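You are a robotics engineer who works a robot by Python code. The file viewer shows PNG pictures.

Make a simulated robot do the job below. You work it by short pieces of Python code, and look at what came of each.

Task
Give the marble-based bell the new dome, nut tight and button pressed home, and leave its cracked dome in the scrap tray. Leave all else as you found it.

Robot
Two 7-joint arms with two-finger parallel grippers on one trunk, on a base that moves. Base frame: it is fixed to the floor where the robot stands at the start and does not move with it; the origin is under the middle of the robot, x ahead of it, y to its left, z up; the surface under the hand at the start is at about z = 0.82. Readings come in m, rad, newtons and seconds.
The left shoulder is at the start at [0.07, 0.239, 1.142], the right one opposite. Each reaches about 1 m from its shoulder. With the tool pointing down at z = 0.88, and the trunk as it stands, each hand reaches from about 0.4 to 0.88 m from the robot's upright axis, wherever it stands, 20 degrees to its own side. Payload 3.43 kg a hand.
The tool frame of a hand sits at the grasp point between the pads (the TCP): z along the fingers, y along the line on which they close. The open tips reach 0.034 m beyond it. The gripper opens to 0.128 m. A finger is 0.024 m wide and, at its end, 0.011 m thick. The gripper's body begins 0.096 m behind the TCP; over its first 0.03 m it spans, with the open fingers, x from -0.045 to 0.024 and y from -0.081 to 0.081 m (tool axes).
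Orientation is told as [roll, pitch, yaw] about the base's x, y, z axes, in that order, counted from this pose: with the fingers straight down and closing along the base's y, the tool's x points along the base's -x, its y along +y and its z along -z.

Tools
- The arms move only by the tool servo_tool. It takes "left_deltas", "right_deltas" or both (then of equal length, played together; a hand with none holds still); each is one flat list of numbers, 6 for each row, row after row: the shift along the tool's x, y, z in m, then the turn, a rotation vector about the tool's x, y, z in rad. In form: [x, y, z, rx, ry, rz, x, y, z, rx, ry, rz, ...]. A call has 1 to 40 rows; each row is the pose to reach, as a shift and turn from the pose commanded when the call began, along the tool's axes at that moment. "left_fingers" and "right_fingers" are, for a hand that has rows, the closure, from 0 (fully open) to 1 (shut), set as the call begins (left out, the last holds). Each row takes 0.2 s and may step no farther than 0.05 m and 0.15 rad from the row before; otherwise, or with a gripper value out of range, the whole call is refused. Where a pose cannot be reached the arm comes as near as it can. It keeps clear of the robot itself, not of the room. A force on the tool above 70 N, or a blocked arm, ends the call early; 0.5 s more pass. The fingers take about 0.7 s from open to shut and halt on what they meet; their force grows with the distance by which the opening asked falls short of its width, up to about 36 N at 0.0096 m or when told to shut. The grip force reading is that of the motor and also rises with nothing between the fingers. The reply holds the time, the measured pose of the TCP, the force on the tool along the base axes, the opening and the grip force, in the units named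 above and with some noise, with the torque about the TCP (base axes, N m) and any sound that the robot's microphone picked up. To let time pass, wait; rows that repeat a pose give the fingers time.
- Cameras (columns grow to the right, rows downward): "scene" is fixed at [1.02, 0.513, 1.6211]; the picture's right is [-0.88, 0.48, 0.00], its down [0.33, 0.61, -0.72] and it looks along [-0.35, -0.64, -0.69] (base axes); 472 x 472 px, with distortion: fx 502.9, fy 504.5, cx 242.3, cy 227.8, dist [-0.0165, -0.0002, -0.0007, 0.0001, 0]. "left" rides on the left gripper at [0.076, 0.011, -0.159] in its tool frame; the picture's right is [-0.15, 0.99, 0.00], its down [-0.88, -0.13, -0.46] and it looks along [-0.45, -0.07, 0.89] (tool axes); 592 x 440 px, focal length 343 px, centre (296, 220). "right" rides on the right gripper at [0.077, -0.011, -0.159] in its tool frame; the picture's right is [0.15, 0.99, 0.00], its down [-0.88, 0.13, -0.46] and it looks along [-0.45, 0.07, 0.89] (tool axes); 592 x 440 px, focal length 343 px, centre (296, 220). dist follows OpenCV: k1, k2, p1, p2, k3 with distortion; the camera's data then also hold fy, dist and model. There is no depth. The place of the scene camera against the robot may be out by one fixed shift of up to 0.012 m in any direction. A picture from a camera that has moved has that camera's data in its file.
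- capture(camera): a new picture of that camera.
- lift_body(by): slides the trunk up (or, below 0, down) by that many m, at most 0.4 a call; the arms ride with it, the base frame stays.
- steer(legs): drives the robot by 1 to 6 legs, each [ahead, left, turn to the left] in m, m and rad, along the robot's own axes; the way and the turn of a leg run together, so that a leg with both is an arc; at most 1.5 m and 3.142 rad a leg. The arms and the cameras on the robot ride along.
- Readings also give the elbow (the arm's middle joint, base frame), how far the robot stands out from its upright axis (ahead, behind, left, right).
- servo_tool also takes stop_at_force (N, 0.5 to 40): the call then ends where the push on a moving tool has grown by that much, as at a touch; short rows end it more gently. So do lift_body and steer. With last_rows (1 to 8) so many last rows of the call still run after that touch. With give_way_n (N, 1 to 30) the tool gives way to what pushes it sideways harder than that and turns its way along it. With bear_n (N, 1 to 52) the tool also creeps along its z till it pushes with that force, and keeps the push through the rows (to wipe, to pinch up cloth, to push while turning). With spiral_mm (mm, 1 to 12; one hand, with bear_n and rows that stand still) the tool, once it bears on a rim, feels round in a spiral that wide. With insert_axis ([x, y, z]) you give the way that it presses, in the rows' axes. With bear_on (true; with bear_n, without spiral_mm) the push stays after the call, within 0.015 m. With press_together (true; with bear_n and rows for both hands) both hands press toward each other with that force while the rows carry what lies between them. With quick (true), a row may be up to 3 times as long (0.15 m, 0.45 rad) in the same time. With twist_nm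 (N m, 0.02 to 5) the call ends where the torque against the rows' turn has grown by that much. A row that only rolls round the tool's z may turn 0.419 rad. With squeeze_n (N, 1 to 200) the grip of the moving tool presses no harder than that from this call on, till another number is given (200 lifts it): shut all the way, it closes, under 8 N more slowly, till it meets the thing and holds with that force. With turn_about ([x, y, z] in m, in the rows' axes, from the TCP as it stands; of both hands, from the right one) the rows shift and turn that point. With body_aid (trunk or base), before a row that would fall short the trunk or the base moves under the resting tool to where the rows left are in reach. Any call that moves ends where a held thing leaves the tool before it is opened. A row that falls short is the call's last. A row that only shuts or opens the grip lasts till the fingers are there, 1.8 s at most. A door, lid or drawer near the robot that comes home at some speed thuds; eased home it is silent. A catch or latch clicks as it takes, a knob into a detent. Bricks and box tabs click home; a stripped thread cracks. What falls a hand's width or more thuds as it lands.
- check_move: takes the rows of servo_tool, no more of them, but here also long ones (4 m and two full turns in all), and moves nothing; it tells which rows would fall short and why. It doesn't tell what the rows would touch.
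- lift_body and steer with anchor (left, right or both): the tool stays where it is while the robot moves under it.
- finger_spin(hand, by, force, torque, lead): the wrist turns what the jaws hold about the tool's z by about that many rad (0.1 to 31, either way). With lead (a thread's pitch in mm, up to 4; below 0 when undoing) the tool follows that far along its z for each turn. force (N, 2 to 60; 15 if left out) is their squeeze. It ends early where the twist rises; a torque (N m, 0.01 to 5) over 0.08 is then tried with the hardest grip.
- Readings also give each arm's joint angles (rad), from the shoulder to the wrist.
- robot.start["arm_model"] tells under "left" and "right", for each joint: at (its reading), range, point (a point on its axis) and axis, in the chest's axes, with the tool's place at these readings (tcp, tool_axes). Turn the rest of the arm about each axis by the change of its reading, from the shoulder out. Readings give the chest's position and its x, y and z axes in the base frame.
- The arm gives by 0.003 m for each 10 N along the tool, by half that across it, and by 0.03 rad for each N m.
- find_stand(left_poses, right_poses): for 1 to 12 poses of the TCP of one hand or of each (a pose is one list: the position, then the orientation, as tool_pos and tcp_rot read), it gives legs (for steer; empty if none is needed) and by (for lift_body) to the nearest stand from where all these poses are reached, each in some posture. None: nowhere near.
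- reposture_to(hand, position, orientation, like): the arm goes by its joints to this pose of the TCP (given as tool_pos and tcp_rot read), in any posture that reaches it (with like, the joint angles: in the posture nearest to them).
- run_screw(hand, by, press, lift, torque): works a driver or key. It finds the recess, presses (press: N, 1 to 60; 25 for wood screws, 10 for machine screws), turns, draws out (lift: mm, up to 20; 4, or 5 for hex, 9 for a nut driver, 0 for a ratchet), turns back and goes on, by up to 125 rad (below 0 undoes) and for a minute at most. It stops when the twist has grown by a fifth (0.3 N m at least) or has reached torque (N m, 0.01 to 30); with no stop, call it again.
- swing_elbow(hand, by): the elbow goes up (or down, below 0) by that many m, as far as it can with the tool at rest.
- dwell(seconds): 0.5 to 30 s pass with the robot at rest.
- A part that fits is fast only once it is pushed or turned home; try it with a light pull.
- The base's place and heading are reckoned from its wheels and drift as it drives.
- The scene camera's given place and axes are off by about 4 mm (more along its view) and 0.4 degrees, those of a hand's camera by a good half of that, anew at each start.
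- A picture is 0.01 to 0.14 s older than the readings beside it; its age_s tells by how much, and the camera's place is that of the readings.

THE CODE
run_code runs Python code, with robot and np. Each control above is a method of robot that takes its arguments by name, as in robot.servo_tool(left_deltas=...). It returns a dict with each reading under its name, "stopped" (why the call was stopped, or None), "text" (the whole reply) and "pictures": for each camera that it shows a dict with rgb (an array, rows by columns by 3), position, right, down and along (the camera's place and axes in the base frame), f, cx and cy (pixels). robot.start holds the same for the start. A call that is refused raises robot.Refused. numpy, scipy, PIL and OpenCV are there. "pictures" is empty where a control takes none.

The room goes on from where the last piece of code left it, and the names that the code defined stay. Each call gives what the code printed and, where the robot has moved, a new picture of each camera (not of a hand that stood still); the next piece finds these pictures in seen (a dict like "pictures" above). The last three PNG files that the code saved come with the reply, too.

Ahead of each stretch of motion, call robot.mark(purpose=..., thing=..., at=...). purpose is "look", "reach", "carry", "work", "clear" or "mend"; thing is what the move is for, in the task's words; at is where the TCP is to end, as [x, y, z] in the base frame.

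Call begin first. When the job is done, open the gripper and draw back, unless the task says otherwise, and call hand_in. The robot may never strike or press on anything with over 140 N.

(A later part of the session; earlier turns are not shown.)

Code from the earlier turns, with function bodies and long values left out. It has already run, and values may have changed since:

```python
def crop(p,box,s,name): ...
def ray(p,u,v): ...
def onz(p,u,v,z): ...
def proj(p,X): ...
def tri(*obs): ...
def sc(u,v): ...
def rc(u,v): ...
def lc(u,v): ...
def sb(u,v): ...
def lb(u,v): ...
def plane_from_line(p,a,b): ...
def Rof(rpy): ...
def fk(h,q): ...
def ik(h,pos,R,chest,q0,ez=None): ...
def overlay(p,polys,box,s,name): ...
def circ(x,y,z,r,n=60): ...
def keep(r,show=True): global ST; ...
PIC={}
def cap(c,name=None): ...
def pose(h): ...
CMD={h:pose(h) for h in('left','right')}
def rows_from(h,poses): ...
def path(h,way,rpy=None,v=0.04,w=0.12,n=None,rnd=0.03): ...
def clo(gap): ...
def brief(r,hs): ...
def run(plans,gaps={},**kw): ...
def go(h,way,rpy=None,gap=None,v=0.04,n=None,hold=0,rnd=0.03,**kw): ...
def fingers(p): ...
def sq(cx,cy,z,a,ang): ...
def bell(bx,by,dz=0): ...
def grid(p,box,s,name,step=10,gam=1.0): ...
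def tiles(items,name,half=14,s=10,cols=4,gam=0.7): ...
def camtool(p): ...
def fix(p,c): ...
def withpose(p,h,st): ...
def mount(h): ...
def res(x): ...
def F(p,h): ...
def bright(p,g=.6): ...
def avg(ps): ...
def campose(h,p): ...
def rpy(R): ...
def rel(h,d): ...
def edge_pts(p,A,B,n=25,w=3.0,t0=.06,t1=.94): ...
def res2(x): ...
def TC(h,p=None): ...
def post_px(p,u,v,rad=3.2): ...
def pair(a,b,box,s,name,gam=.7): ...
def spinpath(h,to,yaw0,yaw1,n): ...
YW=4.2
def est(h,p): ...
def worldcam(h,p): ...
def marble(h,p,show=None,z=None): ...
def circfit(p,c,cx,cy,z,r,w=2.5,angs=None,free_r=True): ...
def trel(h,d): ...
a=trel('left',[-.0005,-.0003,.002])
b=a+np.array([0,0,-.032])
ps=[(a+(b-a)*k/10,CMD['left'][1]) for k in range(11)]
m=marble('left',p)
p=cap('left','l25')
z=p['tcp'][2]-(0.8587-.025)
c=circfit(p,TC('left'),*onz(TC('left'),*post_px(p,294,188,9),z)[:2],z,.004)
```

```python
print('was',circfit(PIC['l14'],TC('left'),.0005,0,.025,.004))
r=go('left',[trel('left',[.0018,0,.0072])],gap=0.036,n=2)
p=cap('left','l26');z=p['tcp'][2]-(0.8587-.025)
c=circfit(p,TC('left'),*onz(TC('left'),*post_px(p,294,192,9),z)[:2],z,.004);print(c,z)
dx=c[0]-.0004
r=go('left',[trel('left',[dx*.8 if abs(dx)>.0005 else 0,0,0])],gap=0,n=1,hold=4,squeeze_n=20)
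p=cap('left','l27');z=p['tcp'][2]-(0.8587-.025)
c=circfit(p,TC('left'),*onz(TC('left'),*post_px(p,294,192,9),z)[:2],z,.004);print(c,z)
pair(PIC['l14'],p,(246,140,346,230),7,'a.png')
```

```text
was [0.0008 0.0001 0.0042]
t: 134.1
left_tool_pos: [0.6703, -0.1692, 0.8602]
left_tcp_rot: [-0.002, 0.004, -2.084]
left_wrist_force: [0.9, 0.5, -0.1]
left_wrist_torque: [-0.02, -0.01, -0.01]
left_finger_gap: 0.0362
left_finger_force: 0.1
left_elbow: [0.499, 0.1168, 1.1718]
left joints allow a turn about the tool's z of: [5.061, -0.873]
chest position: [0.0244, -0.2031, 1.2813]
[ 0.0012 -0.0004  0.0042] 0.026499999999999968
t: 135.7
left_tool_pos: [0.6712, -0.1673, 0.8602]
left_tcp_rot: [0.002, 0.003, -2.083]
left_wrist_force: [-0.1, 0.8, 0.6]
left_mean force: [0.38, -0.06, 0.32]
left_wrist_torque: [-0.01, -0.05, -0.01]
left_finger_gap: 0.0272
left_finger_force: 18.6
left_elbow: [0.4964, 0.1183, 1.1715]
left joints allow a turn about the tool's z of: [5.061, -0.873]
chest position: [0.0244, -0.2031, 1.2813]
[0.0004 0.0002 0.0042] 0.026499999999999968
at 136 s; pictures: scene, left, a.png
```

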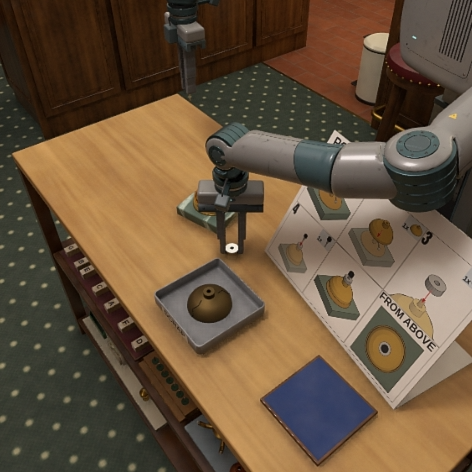

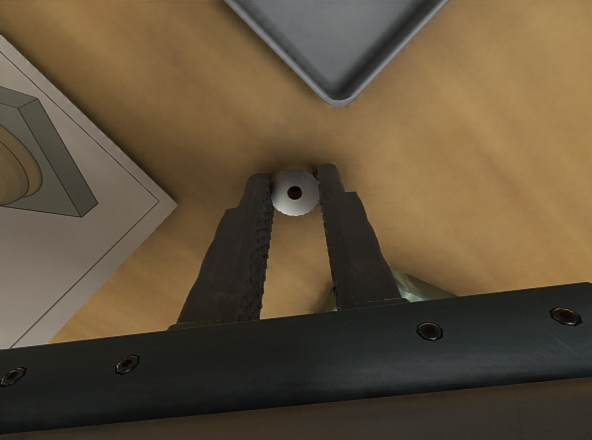

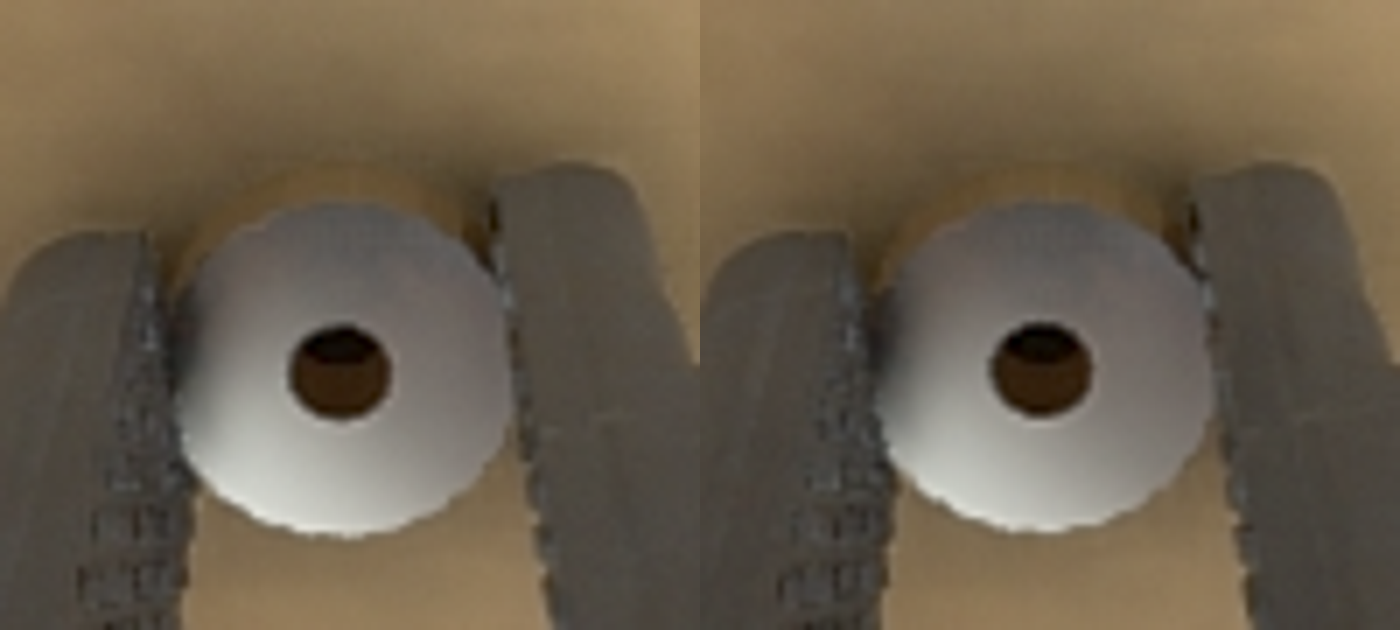

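```python
CMD['left']=est('left',PIC['l27'])
robot.mark(purpose="carry",thing="the bell's nut",at=[0.6465,-0.3102,0.941])
r=go('left',[rel('left',[0,0,.115]),[0.6468,-0.3100,0.98],[0.6468,-0.3100,0.953]],[0,0,YW],v=0.03,rnd=0.04)
p=cap('left','l28');m=marble('left',p);print(m);cap('right','r22')
print(circfit(p,TC('left'),.0005,0,.026,.004))
grid(p,(246,140,346,230),9,'a.png',gam=.7)
grid(PIC['r22'],(492,180,592,300),8,'b.png',gam=.7);
```

```text
t: 138.7
left_tool_pos: [0.646, -0.3111, 0.9523]
left_tcp_rot: [0.001, -0.004, -2.085]
left_wrist_force: [-0.8, 0.4, -0.2]
left_wrist_torque: [-0.01, 0.0, 0.0]
left_finger_gap: 0.0272
left_finger_force: 17.8
left_elbow: [0.5141, 0.0035, 1.2204]
left joints allow a turn about the tool's z of: [5.236, -0.698]
chest position: [0.026, -0.2017, 1.2835]
(array([ 0.647 , -0.3101,  0.9099]), array([0.0015, 0.0004, 0.0424]), np.float64(0.4522), [40, 29, 25, 33], 0.36)
[0.0007 0.0002 0.0042]
at 139 s; pictures: scene, left, a.png, b.png
```

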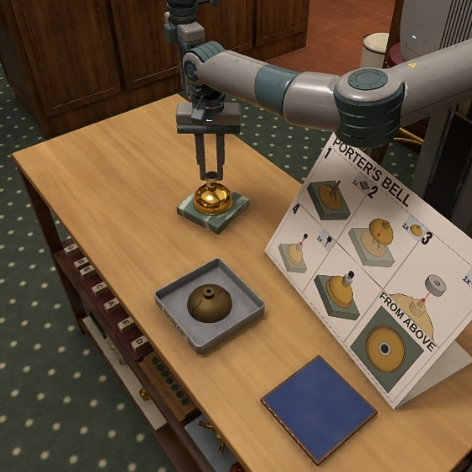

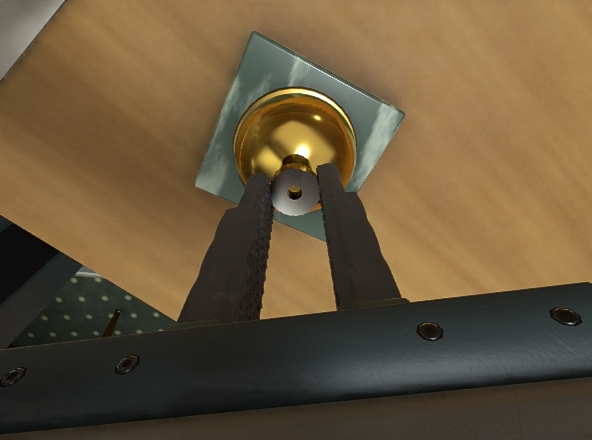

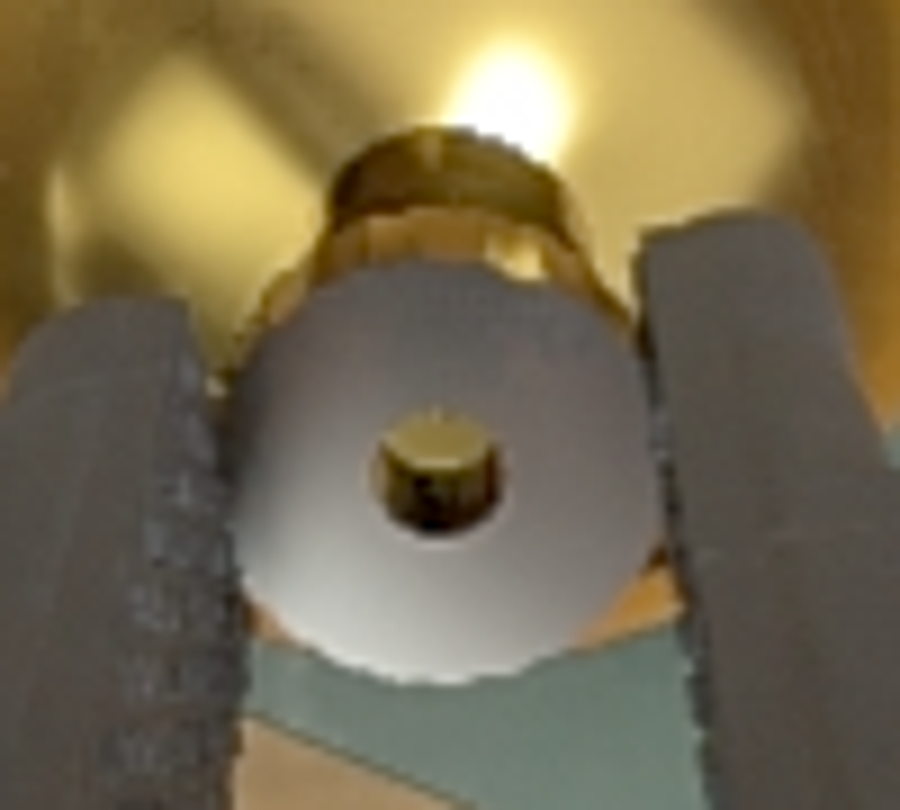

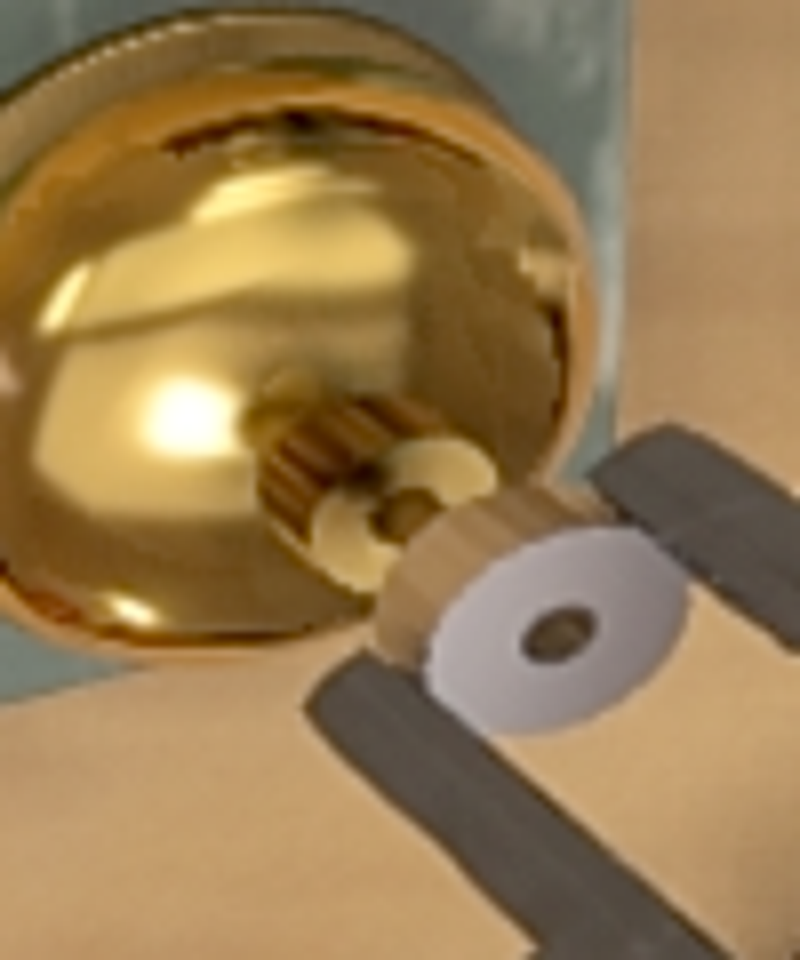

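```python
a=trel('left',[.0006,.0001,.002]);b=a+np.array([0,0,-.014])
ps=[(a+(b-a)*k/8,CMD['left'][1]) for k in range(9)]
r=run({'left':ps},stop_at_force=3)
p=cap('left','l29');m=marble('left',p);print(m);cap('right','r23')
print(circfit(p,TC('left'),.0005,0,.026,.004))
grid(p,(246,140,346,230),9,'a.png',gam=.7)
pair(PIC['r12'],PIC['r23'],(492,170,592,300),6.5,'b.png')
```

```text
t: 140.8
left_tool_pos: [0.6463, -0.3112, 0.9415]
left_tcp_rot: [0.001, -0.003, -2.085]
left_wrist_force: [2.1, 0.5, 1.2]
left_wrist_torque: [0.01, -0.01, 0.02]
left_finger_gap: 0.0272
left_finger_force: 17.9
left_elbow: [0.5119, 0.0054, 1.2167]
left joints allow a turn about the tool's z of: [5.236, -0.698]
chest position: [0.0263, -0.2016, 1.2835]
stopped in row 8 (left hand): the force on the tool changed by as much as was asked; the commanded pose now lies on the row's line, as far along as the tool got
(array([ 0.647 , -0.3105,  0.9095]), array([0.001 , 0.0002, 0.032 ]), np.float64(0.4522), [40, 27, 24, 31], 0.37)
[0.0006 0.0003 0.0041]
at 141 s; pictures: scene, left, a.png, b.png
```

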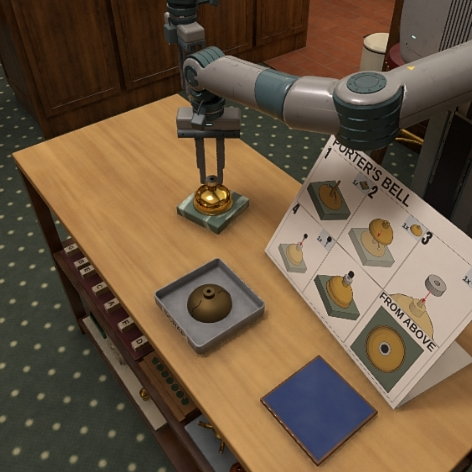

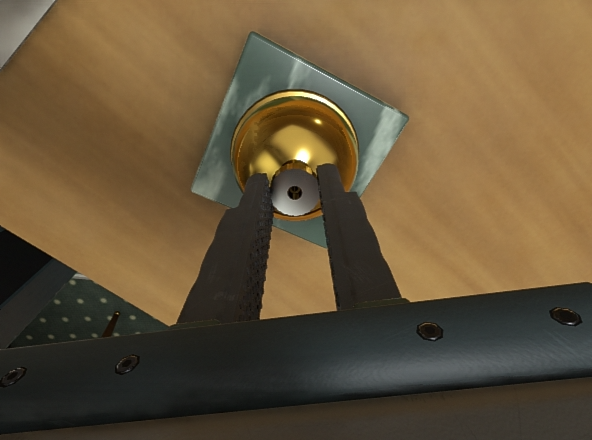

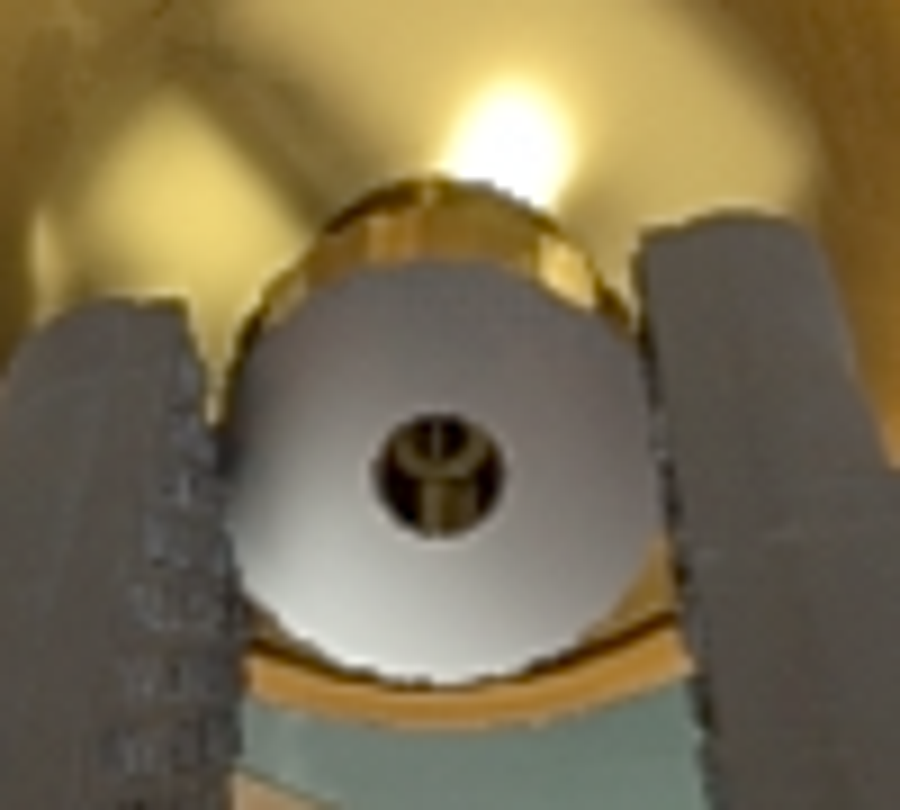

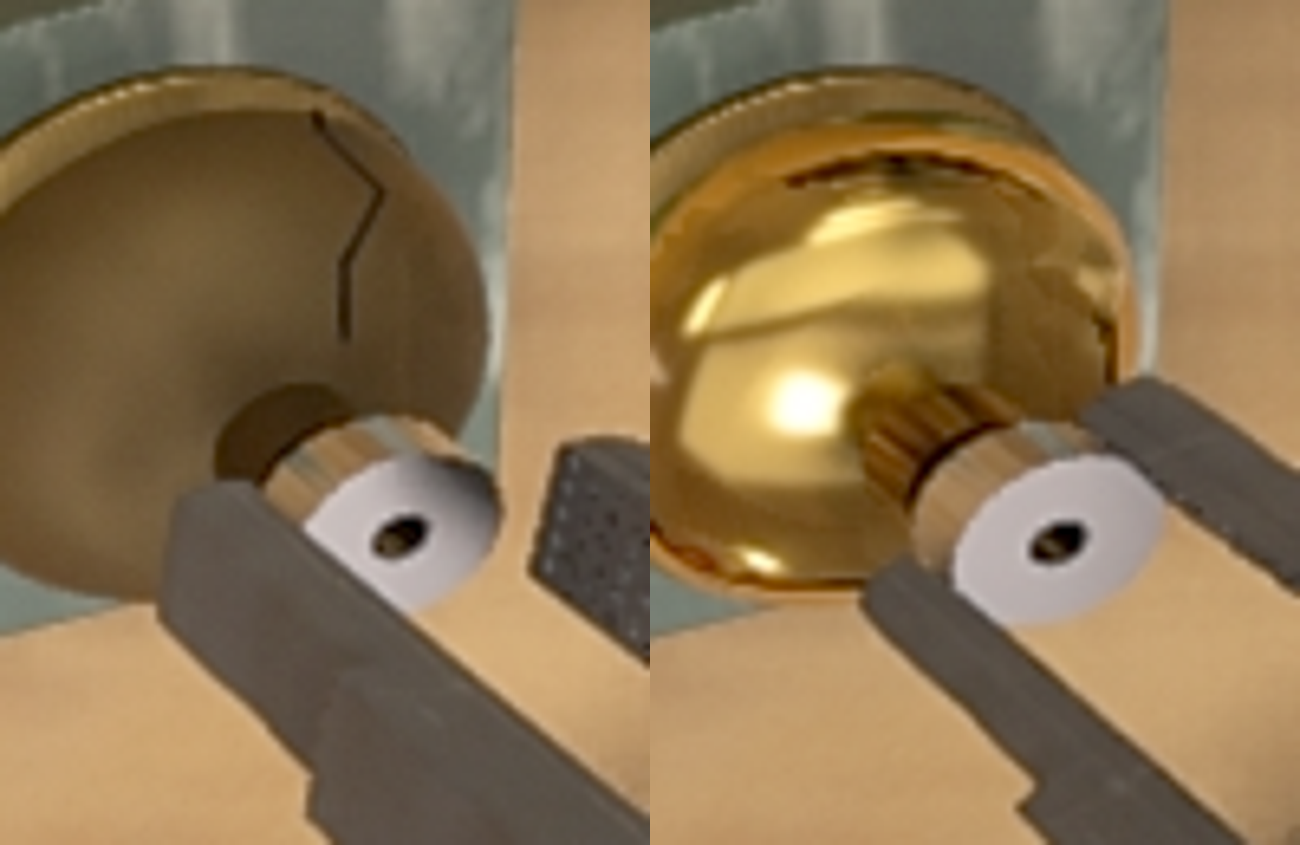

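```python
robot.mark(purpose="work",thing="the bell's nut",at=[0.6463,-0.3108,0.9365])
r=robot.finger_spin(hand='left',by=12.5,force=15,lead=1.25);keep(r,False);brief(r,['left'])
p=cap('left','l30');m=marble('left',p);print(m);cap('right','r24')
overlay(TC('left',p),[circ(.0004,.0003,.026,.0145),circ(.0004,.0003,.026,.0043)],(246,140,346,230),9,'a.png')
pair(PIC['r23'],PIC['r24'],(492,170,592,300),6.5,'b.png')
```

```text
t: 168.3
left_tool_pos: [0.6453, -0.3114, 0.939]
left_tcp_rot: [0.005, 0.006, 1.119]
left_wrist_force: [-0.9, -0.3, 0.3]
left_mean force: [1.16, 0.17, 0.0]
left_wrist_torque: [0.02, 0.0, -0.03]
left_finger_gap: 0.0424
left_finger_force: 0.1
left_elbow: [0.5121, -0.0001, 1.2291]
chest position: [0.026, -0.2017, 1.2835]
fingers rolled: 12.497
strokes: 5
(array([ 0.6441, -0.313 ,  0.91  ]), array([0.0018, 0.0002, 0.029 ]), np.float64(0.4515), [27, 40, 40, 29], 0.35)
at 168 s; pictures: scene, left, a.png, b.png
```

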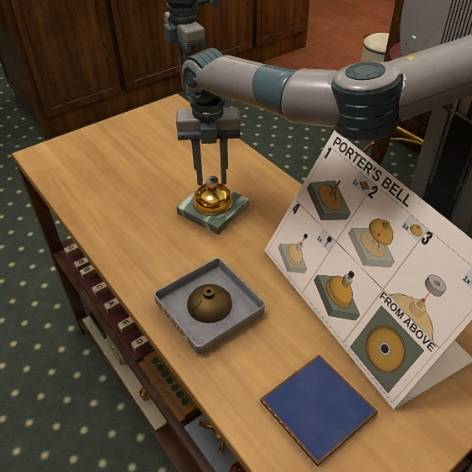

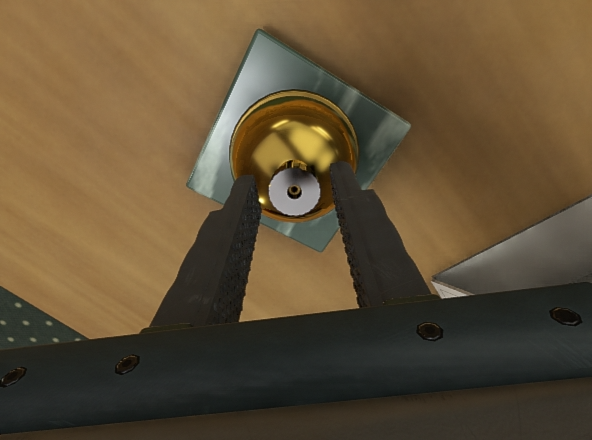

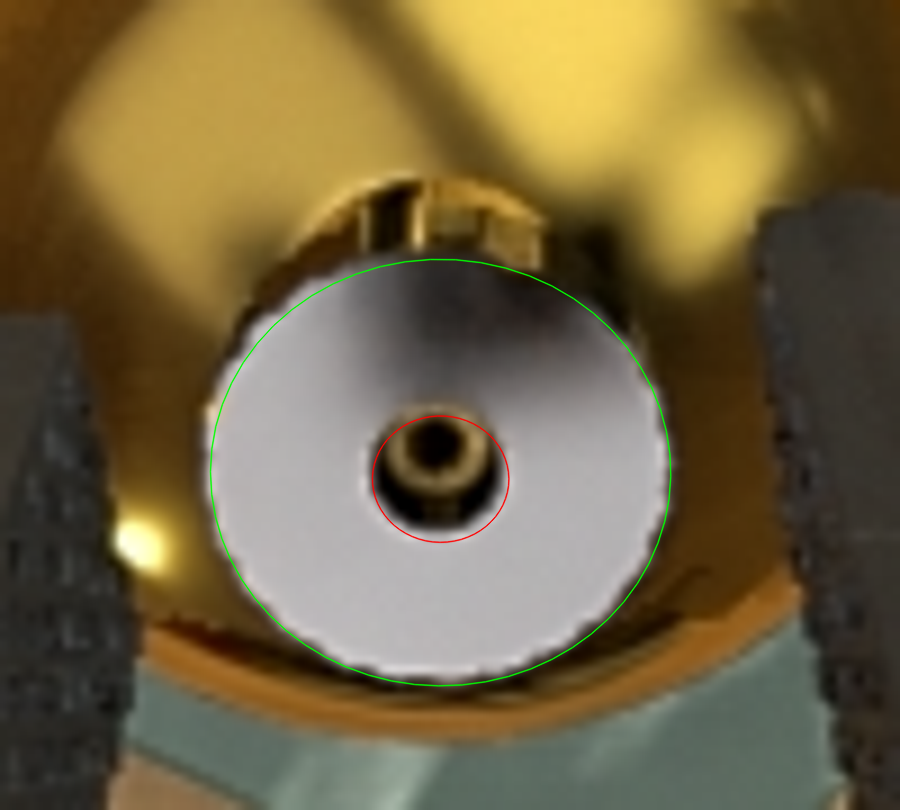

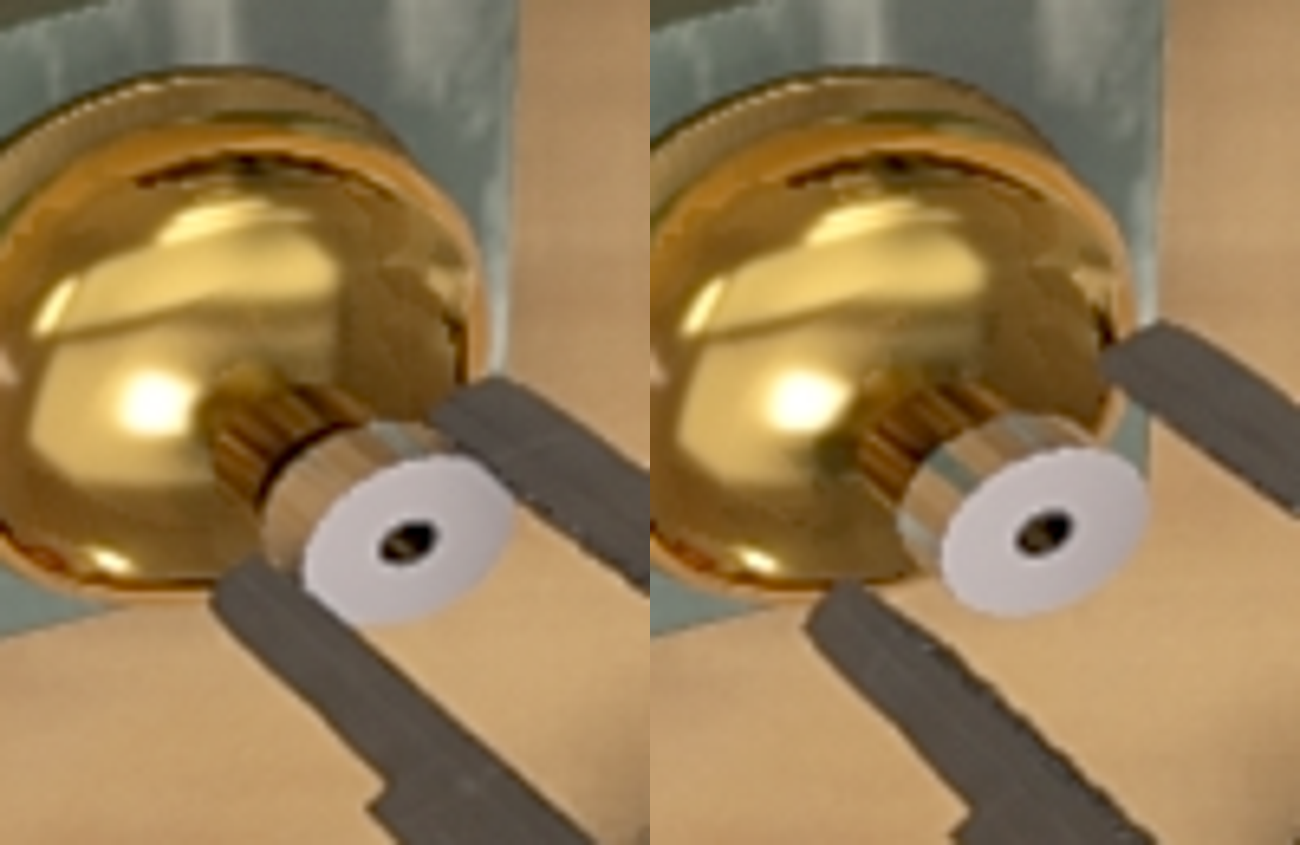

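```python
r=robot.finger_spin(hand='left',by=16.0,force=15,lead=1.25);keep(r,False);brief(r,['left'])
p=cap('left','l31');m=marble('left',p);print(m);cap('right','r25')
overlay(TC('left',p),[circ(.0004,.0003,.026,.0145),circ(.0004,.0003,.026,.0043)],(246,140,346,230),9,'a.png')
pair(PIC['r7'],PIC['r25'],(492,170,592,300),6.5,'b.png')
```

```text
t: 217.7
left_tool_pos: [0.6444, -0.3118, 0.9352]
left_tcp_rot: [-0.001, -0.002, 2.85]
left_wrist_force: [0.2, -0.3, 0.5]
left_mean force: [0.83, -0.26, 0.53]
left_wrist_torque: [0.0, -0.01, -0.01]
left_finger_gap: 0.0431
left_finger_force: 0.3
left_elbow: [0.5146, 0.0023, 1.2191]
chest position: [0.0259, -0.2016, 1.2835]
fingers rolled: 13.928
strokes: 9
stopped: it turns too hard, or the strokes slip, at about 0.43 N m
(array([ 0.6464, -0.3126,  0.9092]), array([0.0022, 0.0002, 0.0259]), np.float64(0.4506), [29, 27, 40, 39], 0.33)
at 218 s; pictures: scene, left, a.png, b.png
```

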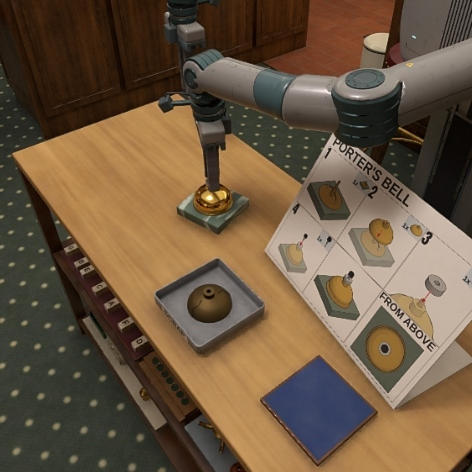

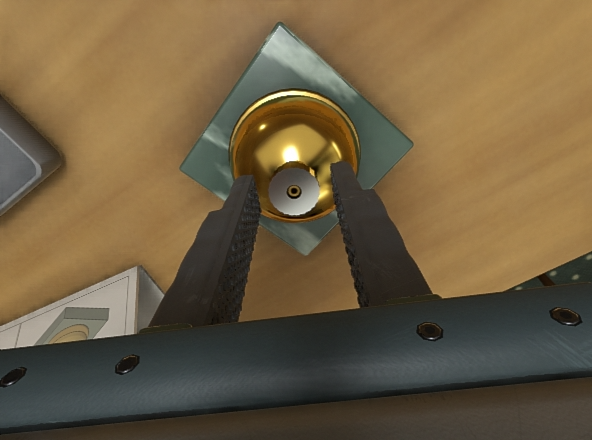

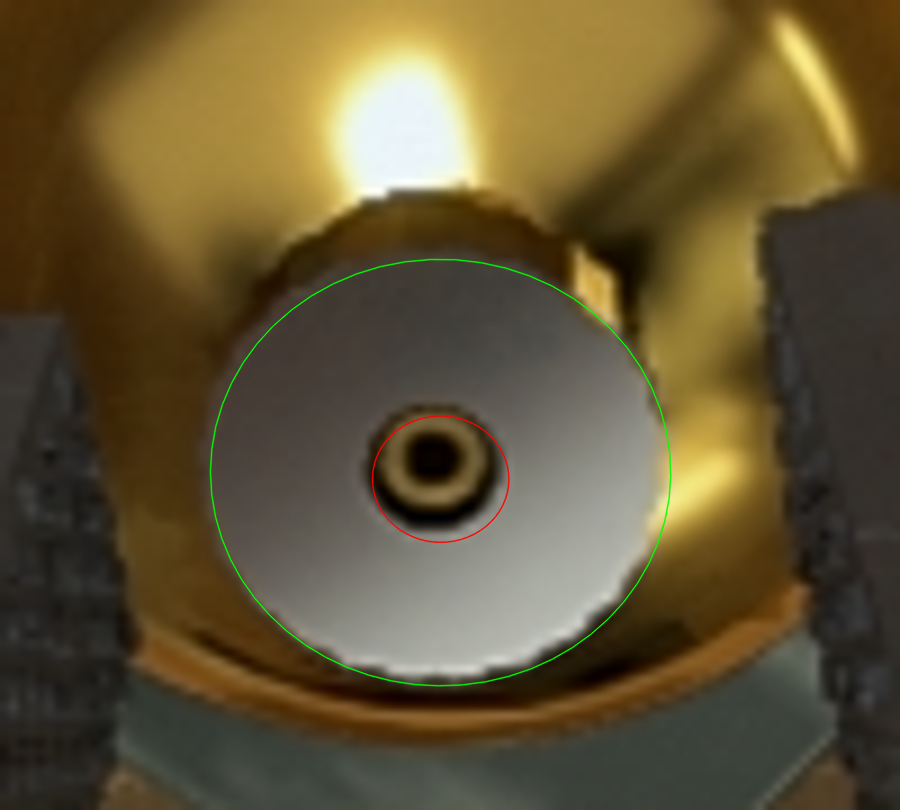

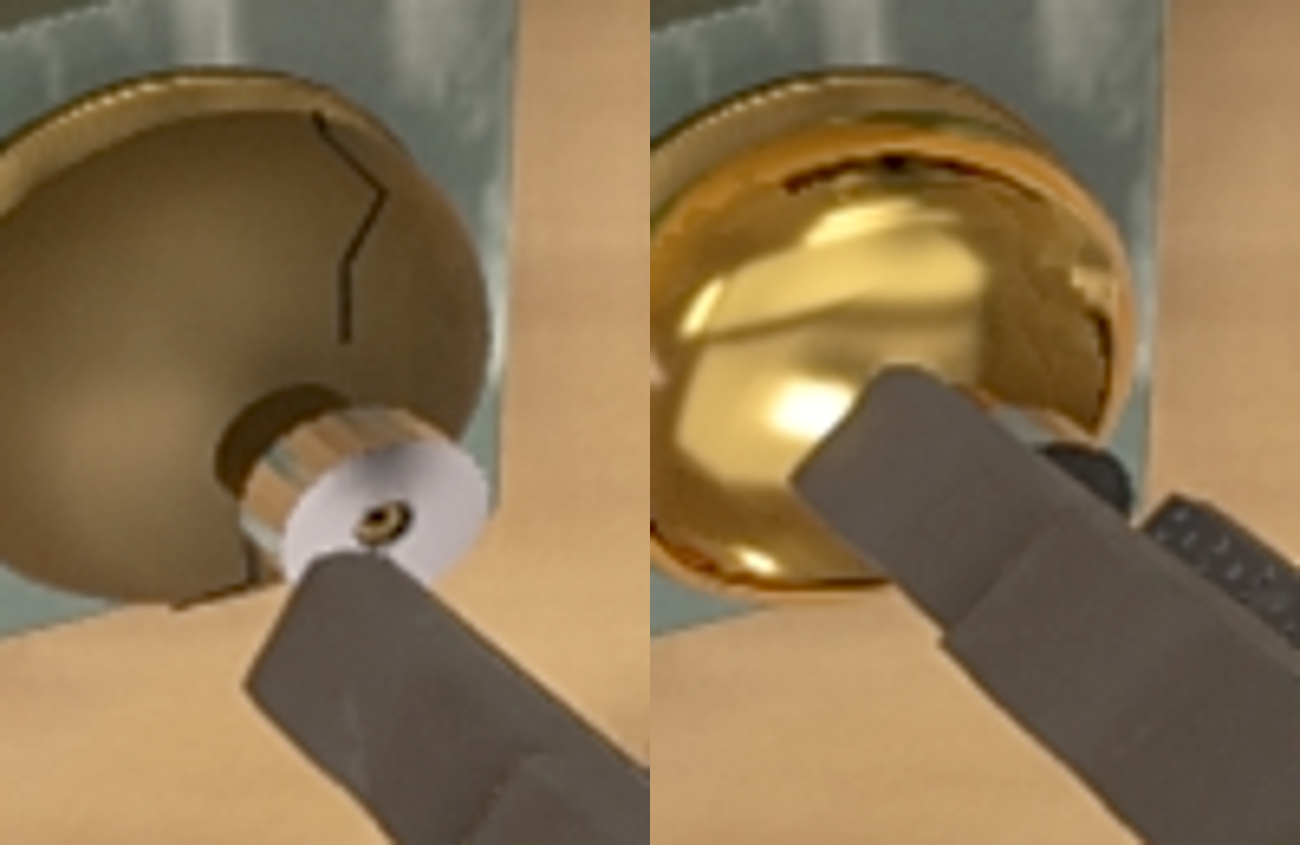

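```python
CMD['left']=est('left',PIC['l31']);CMD['right']=pose('right');print(CMD['right'][0],rpy(CMD['right'][1]))
for k in('r4','r5','r6'): print(k,marble('right',PIC[k]),PIC[k]['rot'])
robot.mark(purpose="carry",thing="the bell's button",at=[0.645,-0.3115,0.95])
pl=path('left',[rel('left',[0,0,.055]),[0.72,-0.05,1.05]],[0,0,3.35],n=12,rnd=0.03);pl+=[pl[-1]]*4
pr=[CMD['right']]*4+path('right',[[0.645,-0.3118,1.012],[0.645,-0.3118,0.982]],[-0.005,0.002,-0.005],n=12,rnd=0.04)
r=run({'left':pl,'right':pr})
p=cap('right','r26');print(marble('right',p));cap('left','l32')
pair(PIC['r6'],p,(256,130,336,215),9,'a.png')
u,v=proj(worldcam('left',PIC['l32']),[.645,-.3115,.915])[0];print(u,v)
LB=(int(min(u,556))-36,int(v)-36,int(min(u,556))+36,int(v)+36)
grid(PIC['l32'],LB,13,'b.png',gam=.7);
```

```text
[ 0.579  -0.5693  1.0308] [-0.004  0.003 -0.004]
r4 (array([ 0.6439, -0.3119,  0.9097]), array([ 0.0016, -0.0001,  0.0403]), np.float64(0.451), [37, 33, 32, 21], 0.36) [-0.005  0.003 -0.004]
r5 (array([ 0.6437, -0.3115,  0.9091]), array([ 0.0018, -0.0005,  0.0554]), np.float64(0.4469), [38, 31, 32, 20], 0.33) [-0.005  0.001 -0.008]
r6 (array([ 0.6452, -0.3112,  0.9095]), array([ 0.0024, -0.0003,  0.0763]), np.float64(0.4501), [37, 32, 33, 17], 0.4) [-0.003  0.003 -0.005]
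t: 221.5
left_tool_pos: [0.7187, -0.0455, 1.0497]
left_tcp_rot: [0.004, 0.0, -2.925]
left_wrist_force: [0.1, -0.2, 0.6]
left_wrist_torque: [0.0, 0.02, -0.02]
left_finger_gap: 0.0431
left_finger_force: 0.0
left_elbow: [0.4868, 0.2072, 1.2853]
right_tool_pos: [0.6444, -0.3096, 0.9824]
right_tcp_rot: [-0.005, 0.003, -0.004]
right_wrist_force: [0.7, 0.6, -0.4]
right_wrist_torque: [0.0, 0.07, 0.03]
right_finger_gap: 0.0165
right_finger_force: 20.7
right_elbow: [0.4866, -0.6058, 1.2727]
left joints allow a turn about the tool's z of: [4.014, -1.745]
right joints allow a turn about the tool's z of: [4.887, -1.047]
chest position: [0.0282, -0.2007, 1.2809]
(array([ 0.6431, -0.312 ,  0.9108]), array([ 0.0011, -0.0021,  0.0716]), np.float64(0.4498), [38, 32, 33, 17], 0.36)
561.2265490519871 237.03337168297503
at 222 s; pictures: scene, right, left, a.png, b.png
```

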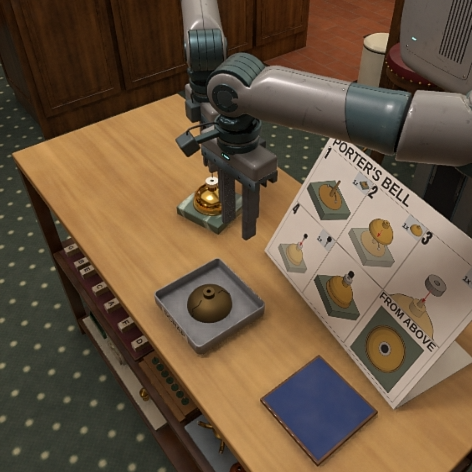

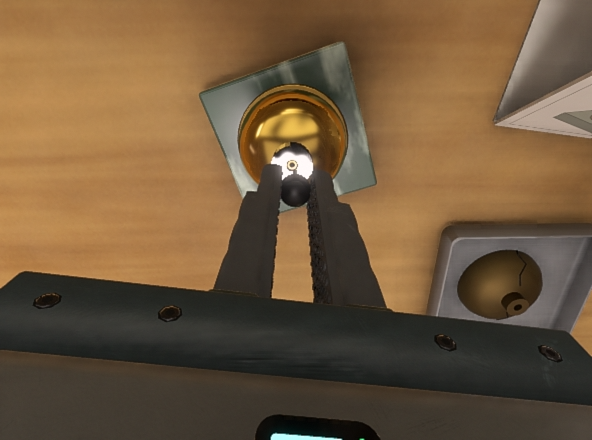

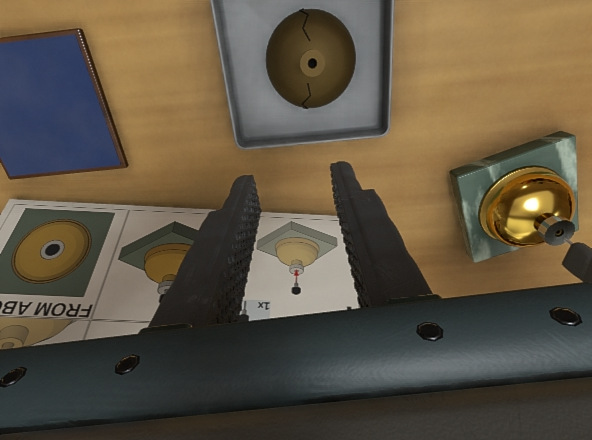

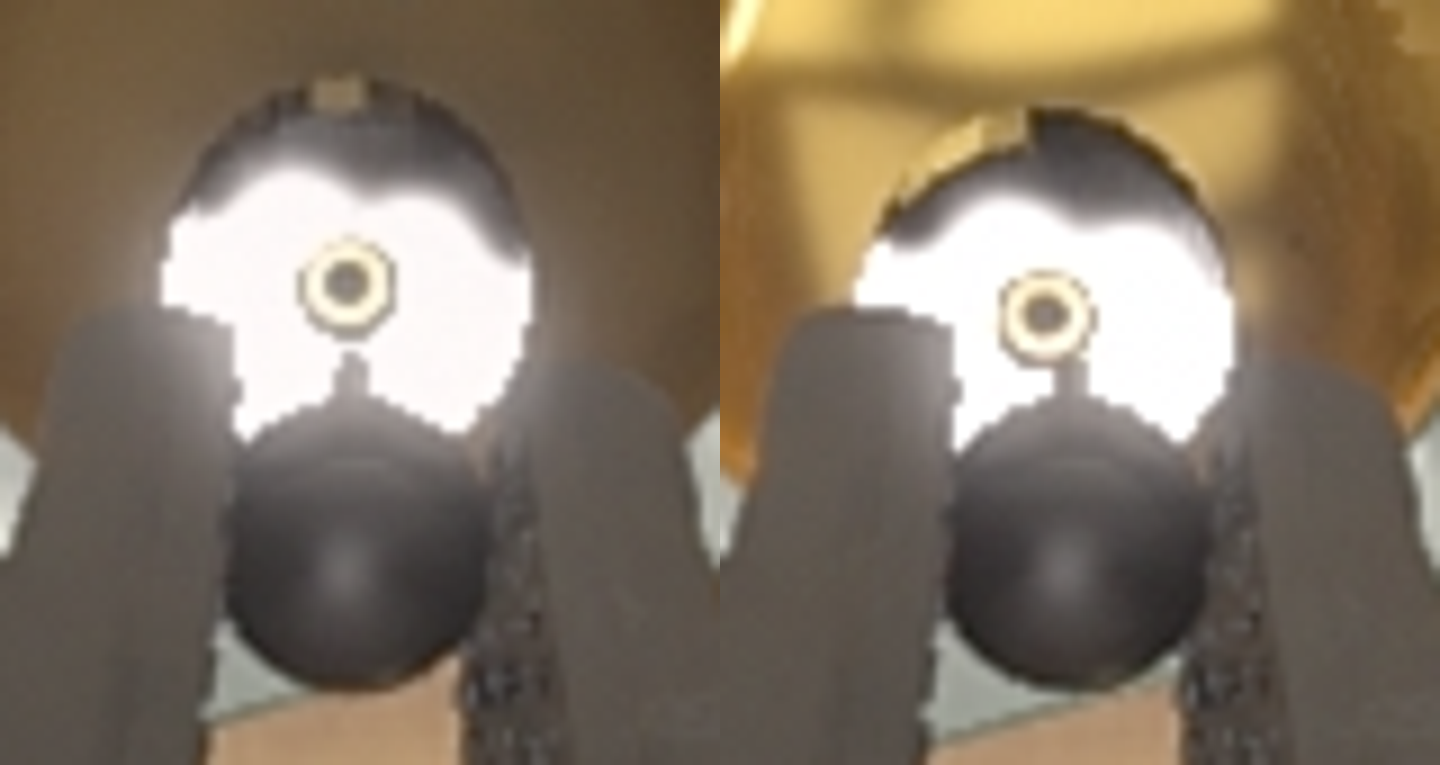

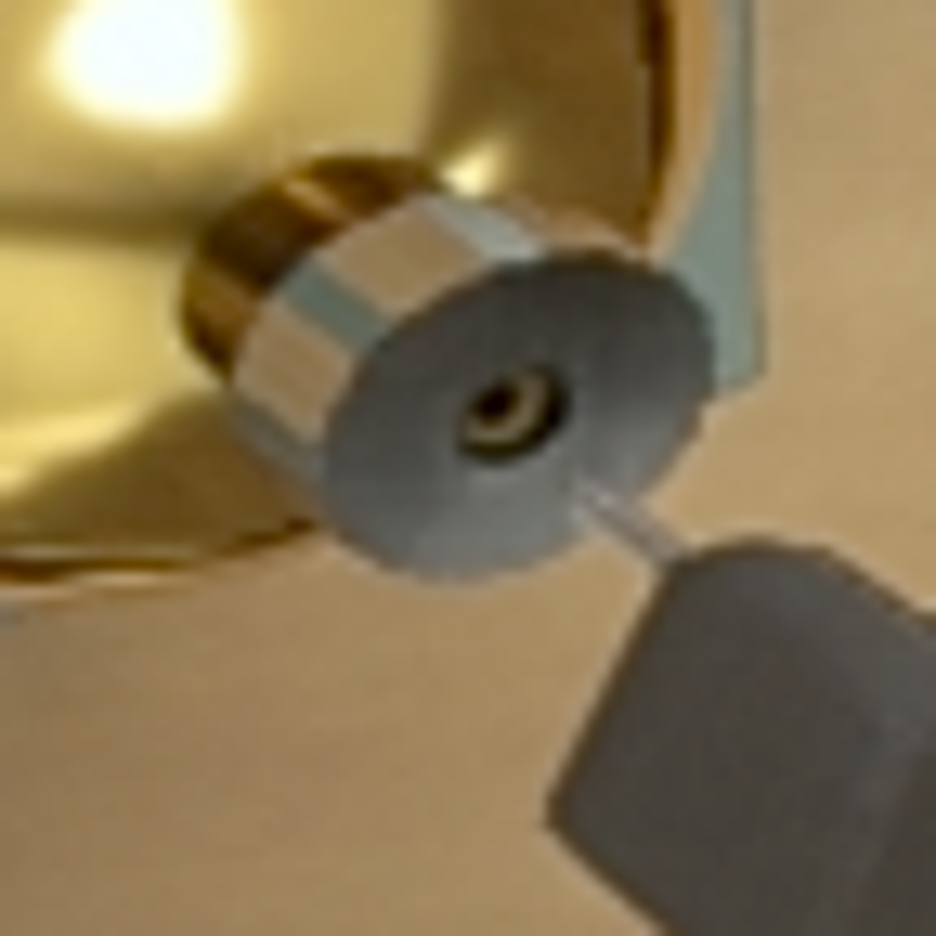

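```python
def offs(pr_,pl_,hole_r,tip_r,hole_l,tip_l):
    cr,cl=worldcam('right',pr_),worldcam('left',pl_)
    def t3(a,b):
        A=np.zeros((3,3));B=np.zeros(3)
        for c,uv,w in((cr,a,3.),(cl,b,1.)):
            o,d=ray(c,*uv);M=w*(np.eye(3)-np.outer(d,d));A+=M;B+=M@o
        return np.linalg.solve(A,B)
    return t3(hole_r,hole_l)-t3(tip_r,tip_l)
grid(PIC['r20'],(280,160,310,190),24,'c.png',gam=.8)
TIP_R=(294.6,170.2)
hr=post_px(PIC['r26'],291.7,164.5,3);print(hr)
Lp=lambda u,v,s=13:(LB[0]+u/s-.5,LB[1]+v/s-.5)
HL=Lp(502,406)
d=offs(PIC['r26'],PIC['l32'],hr,TIP_R,HL,Lp(592,497));print('hole - tip',d)
print('tool frame',onz(TC('right'),*hr,.0722),onz(TC('right'),*TIP_R,.0615))
if abs(d[0])<.002 and -.003<d[1]<0:
    r=go('right',[rel('right',[d[0]*.8,d[1]*.8,-.007])],n=3)
    p=cap('right','r27');print(marble('right',p));cap('left','l33')
    grid(p,(276,150,316,190),22,'a.png',gam=.9)
    grid(PIC['l33'],LB,13,'b.png',gam=.7);
```

```text
(np.float64(291.6697984461766), np.float64(164.40437941514244))
hole - tip [ 0.0005 -0.0021 -0.0131]
tool frame [ 0.0009 -0.0022  0.0722] [ 0.0006 -0.0001  0.0615]
t: 223.2
right_tool_pos: [0.647, -0.312, 0.9737]
right_tcp_rot: [-0.005, 0.003, -0.004]
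right_wrist_force: [0.4, 0.5, -1.2]
right_wrist_torque: [0.02, 0.04, 0.01]
right_finger_gap: 0.0165
right_finger_force: 21.5
right_elbow: [0.4879, -0.6049, 1.2706]
right joints allow a turn about the tool's z of: [4.887, -1.047]
chest position: [0.0273, -0.201, 1.281]
(array([ 0.6441, -0.311 ,  0.9089]), array([0.0027, 0.0013, 0.0648]), np.float64(0.4504), [37, 31, 32, 23], 0.33)
at 223 s; pictures: scene, right, c.png, a.png, b.png
```

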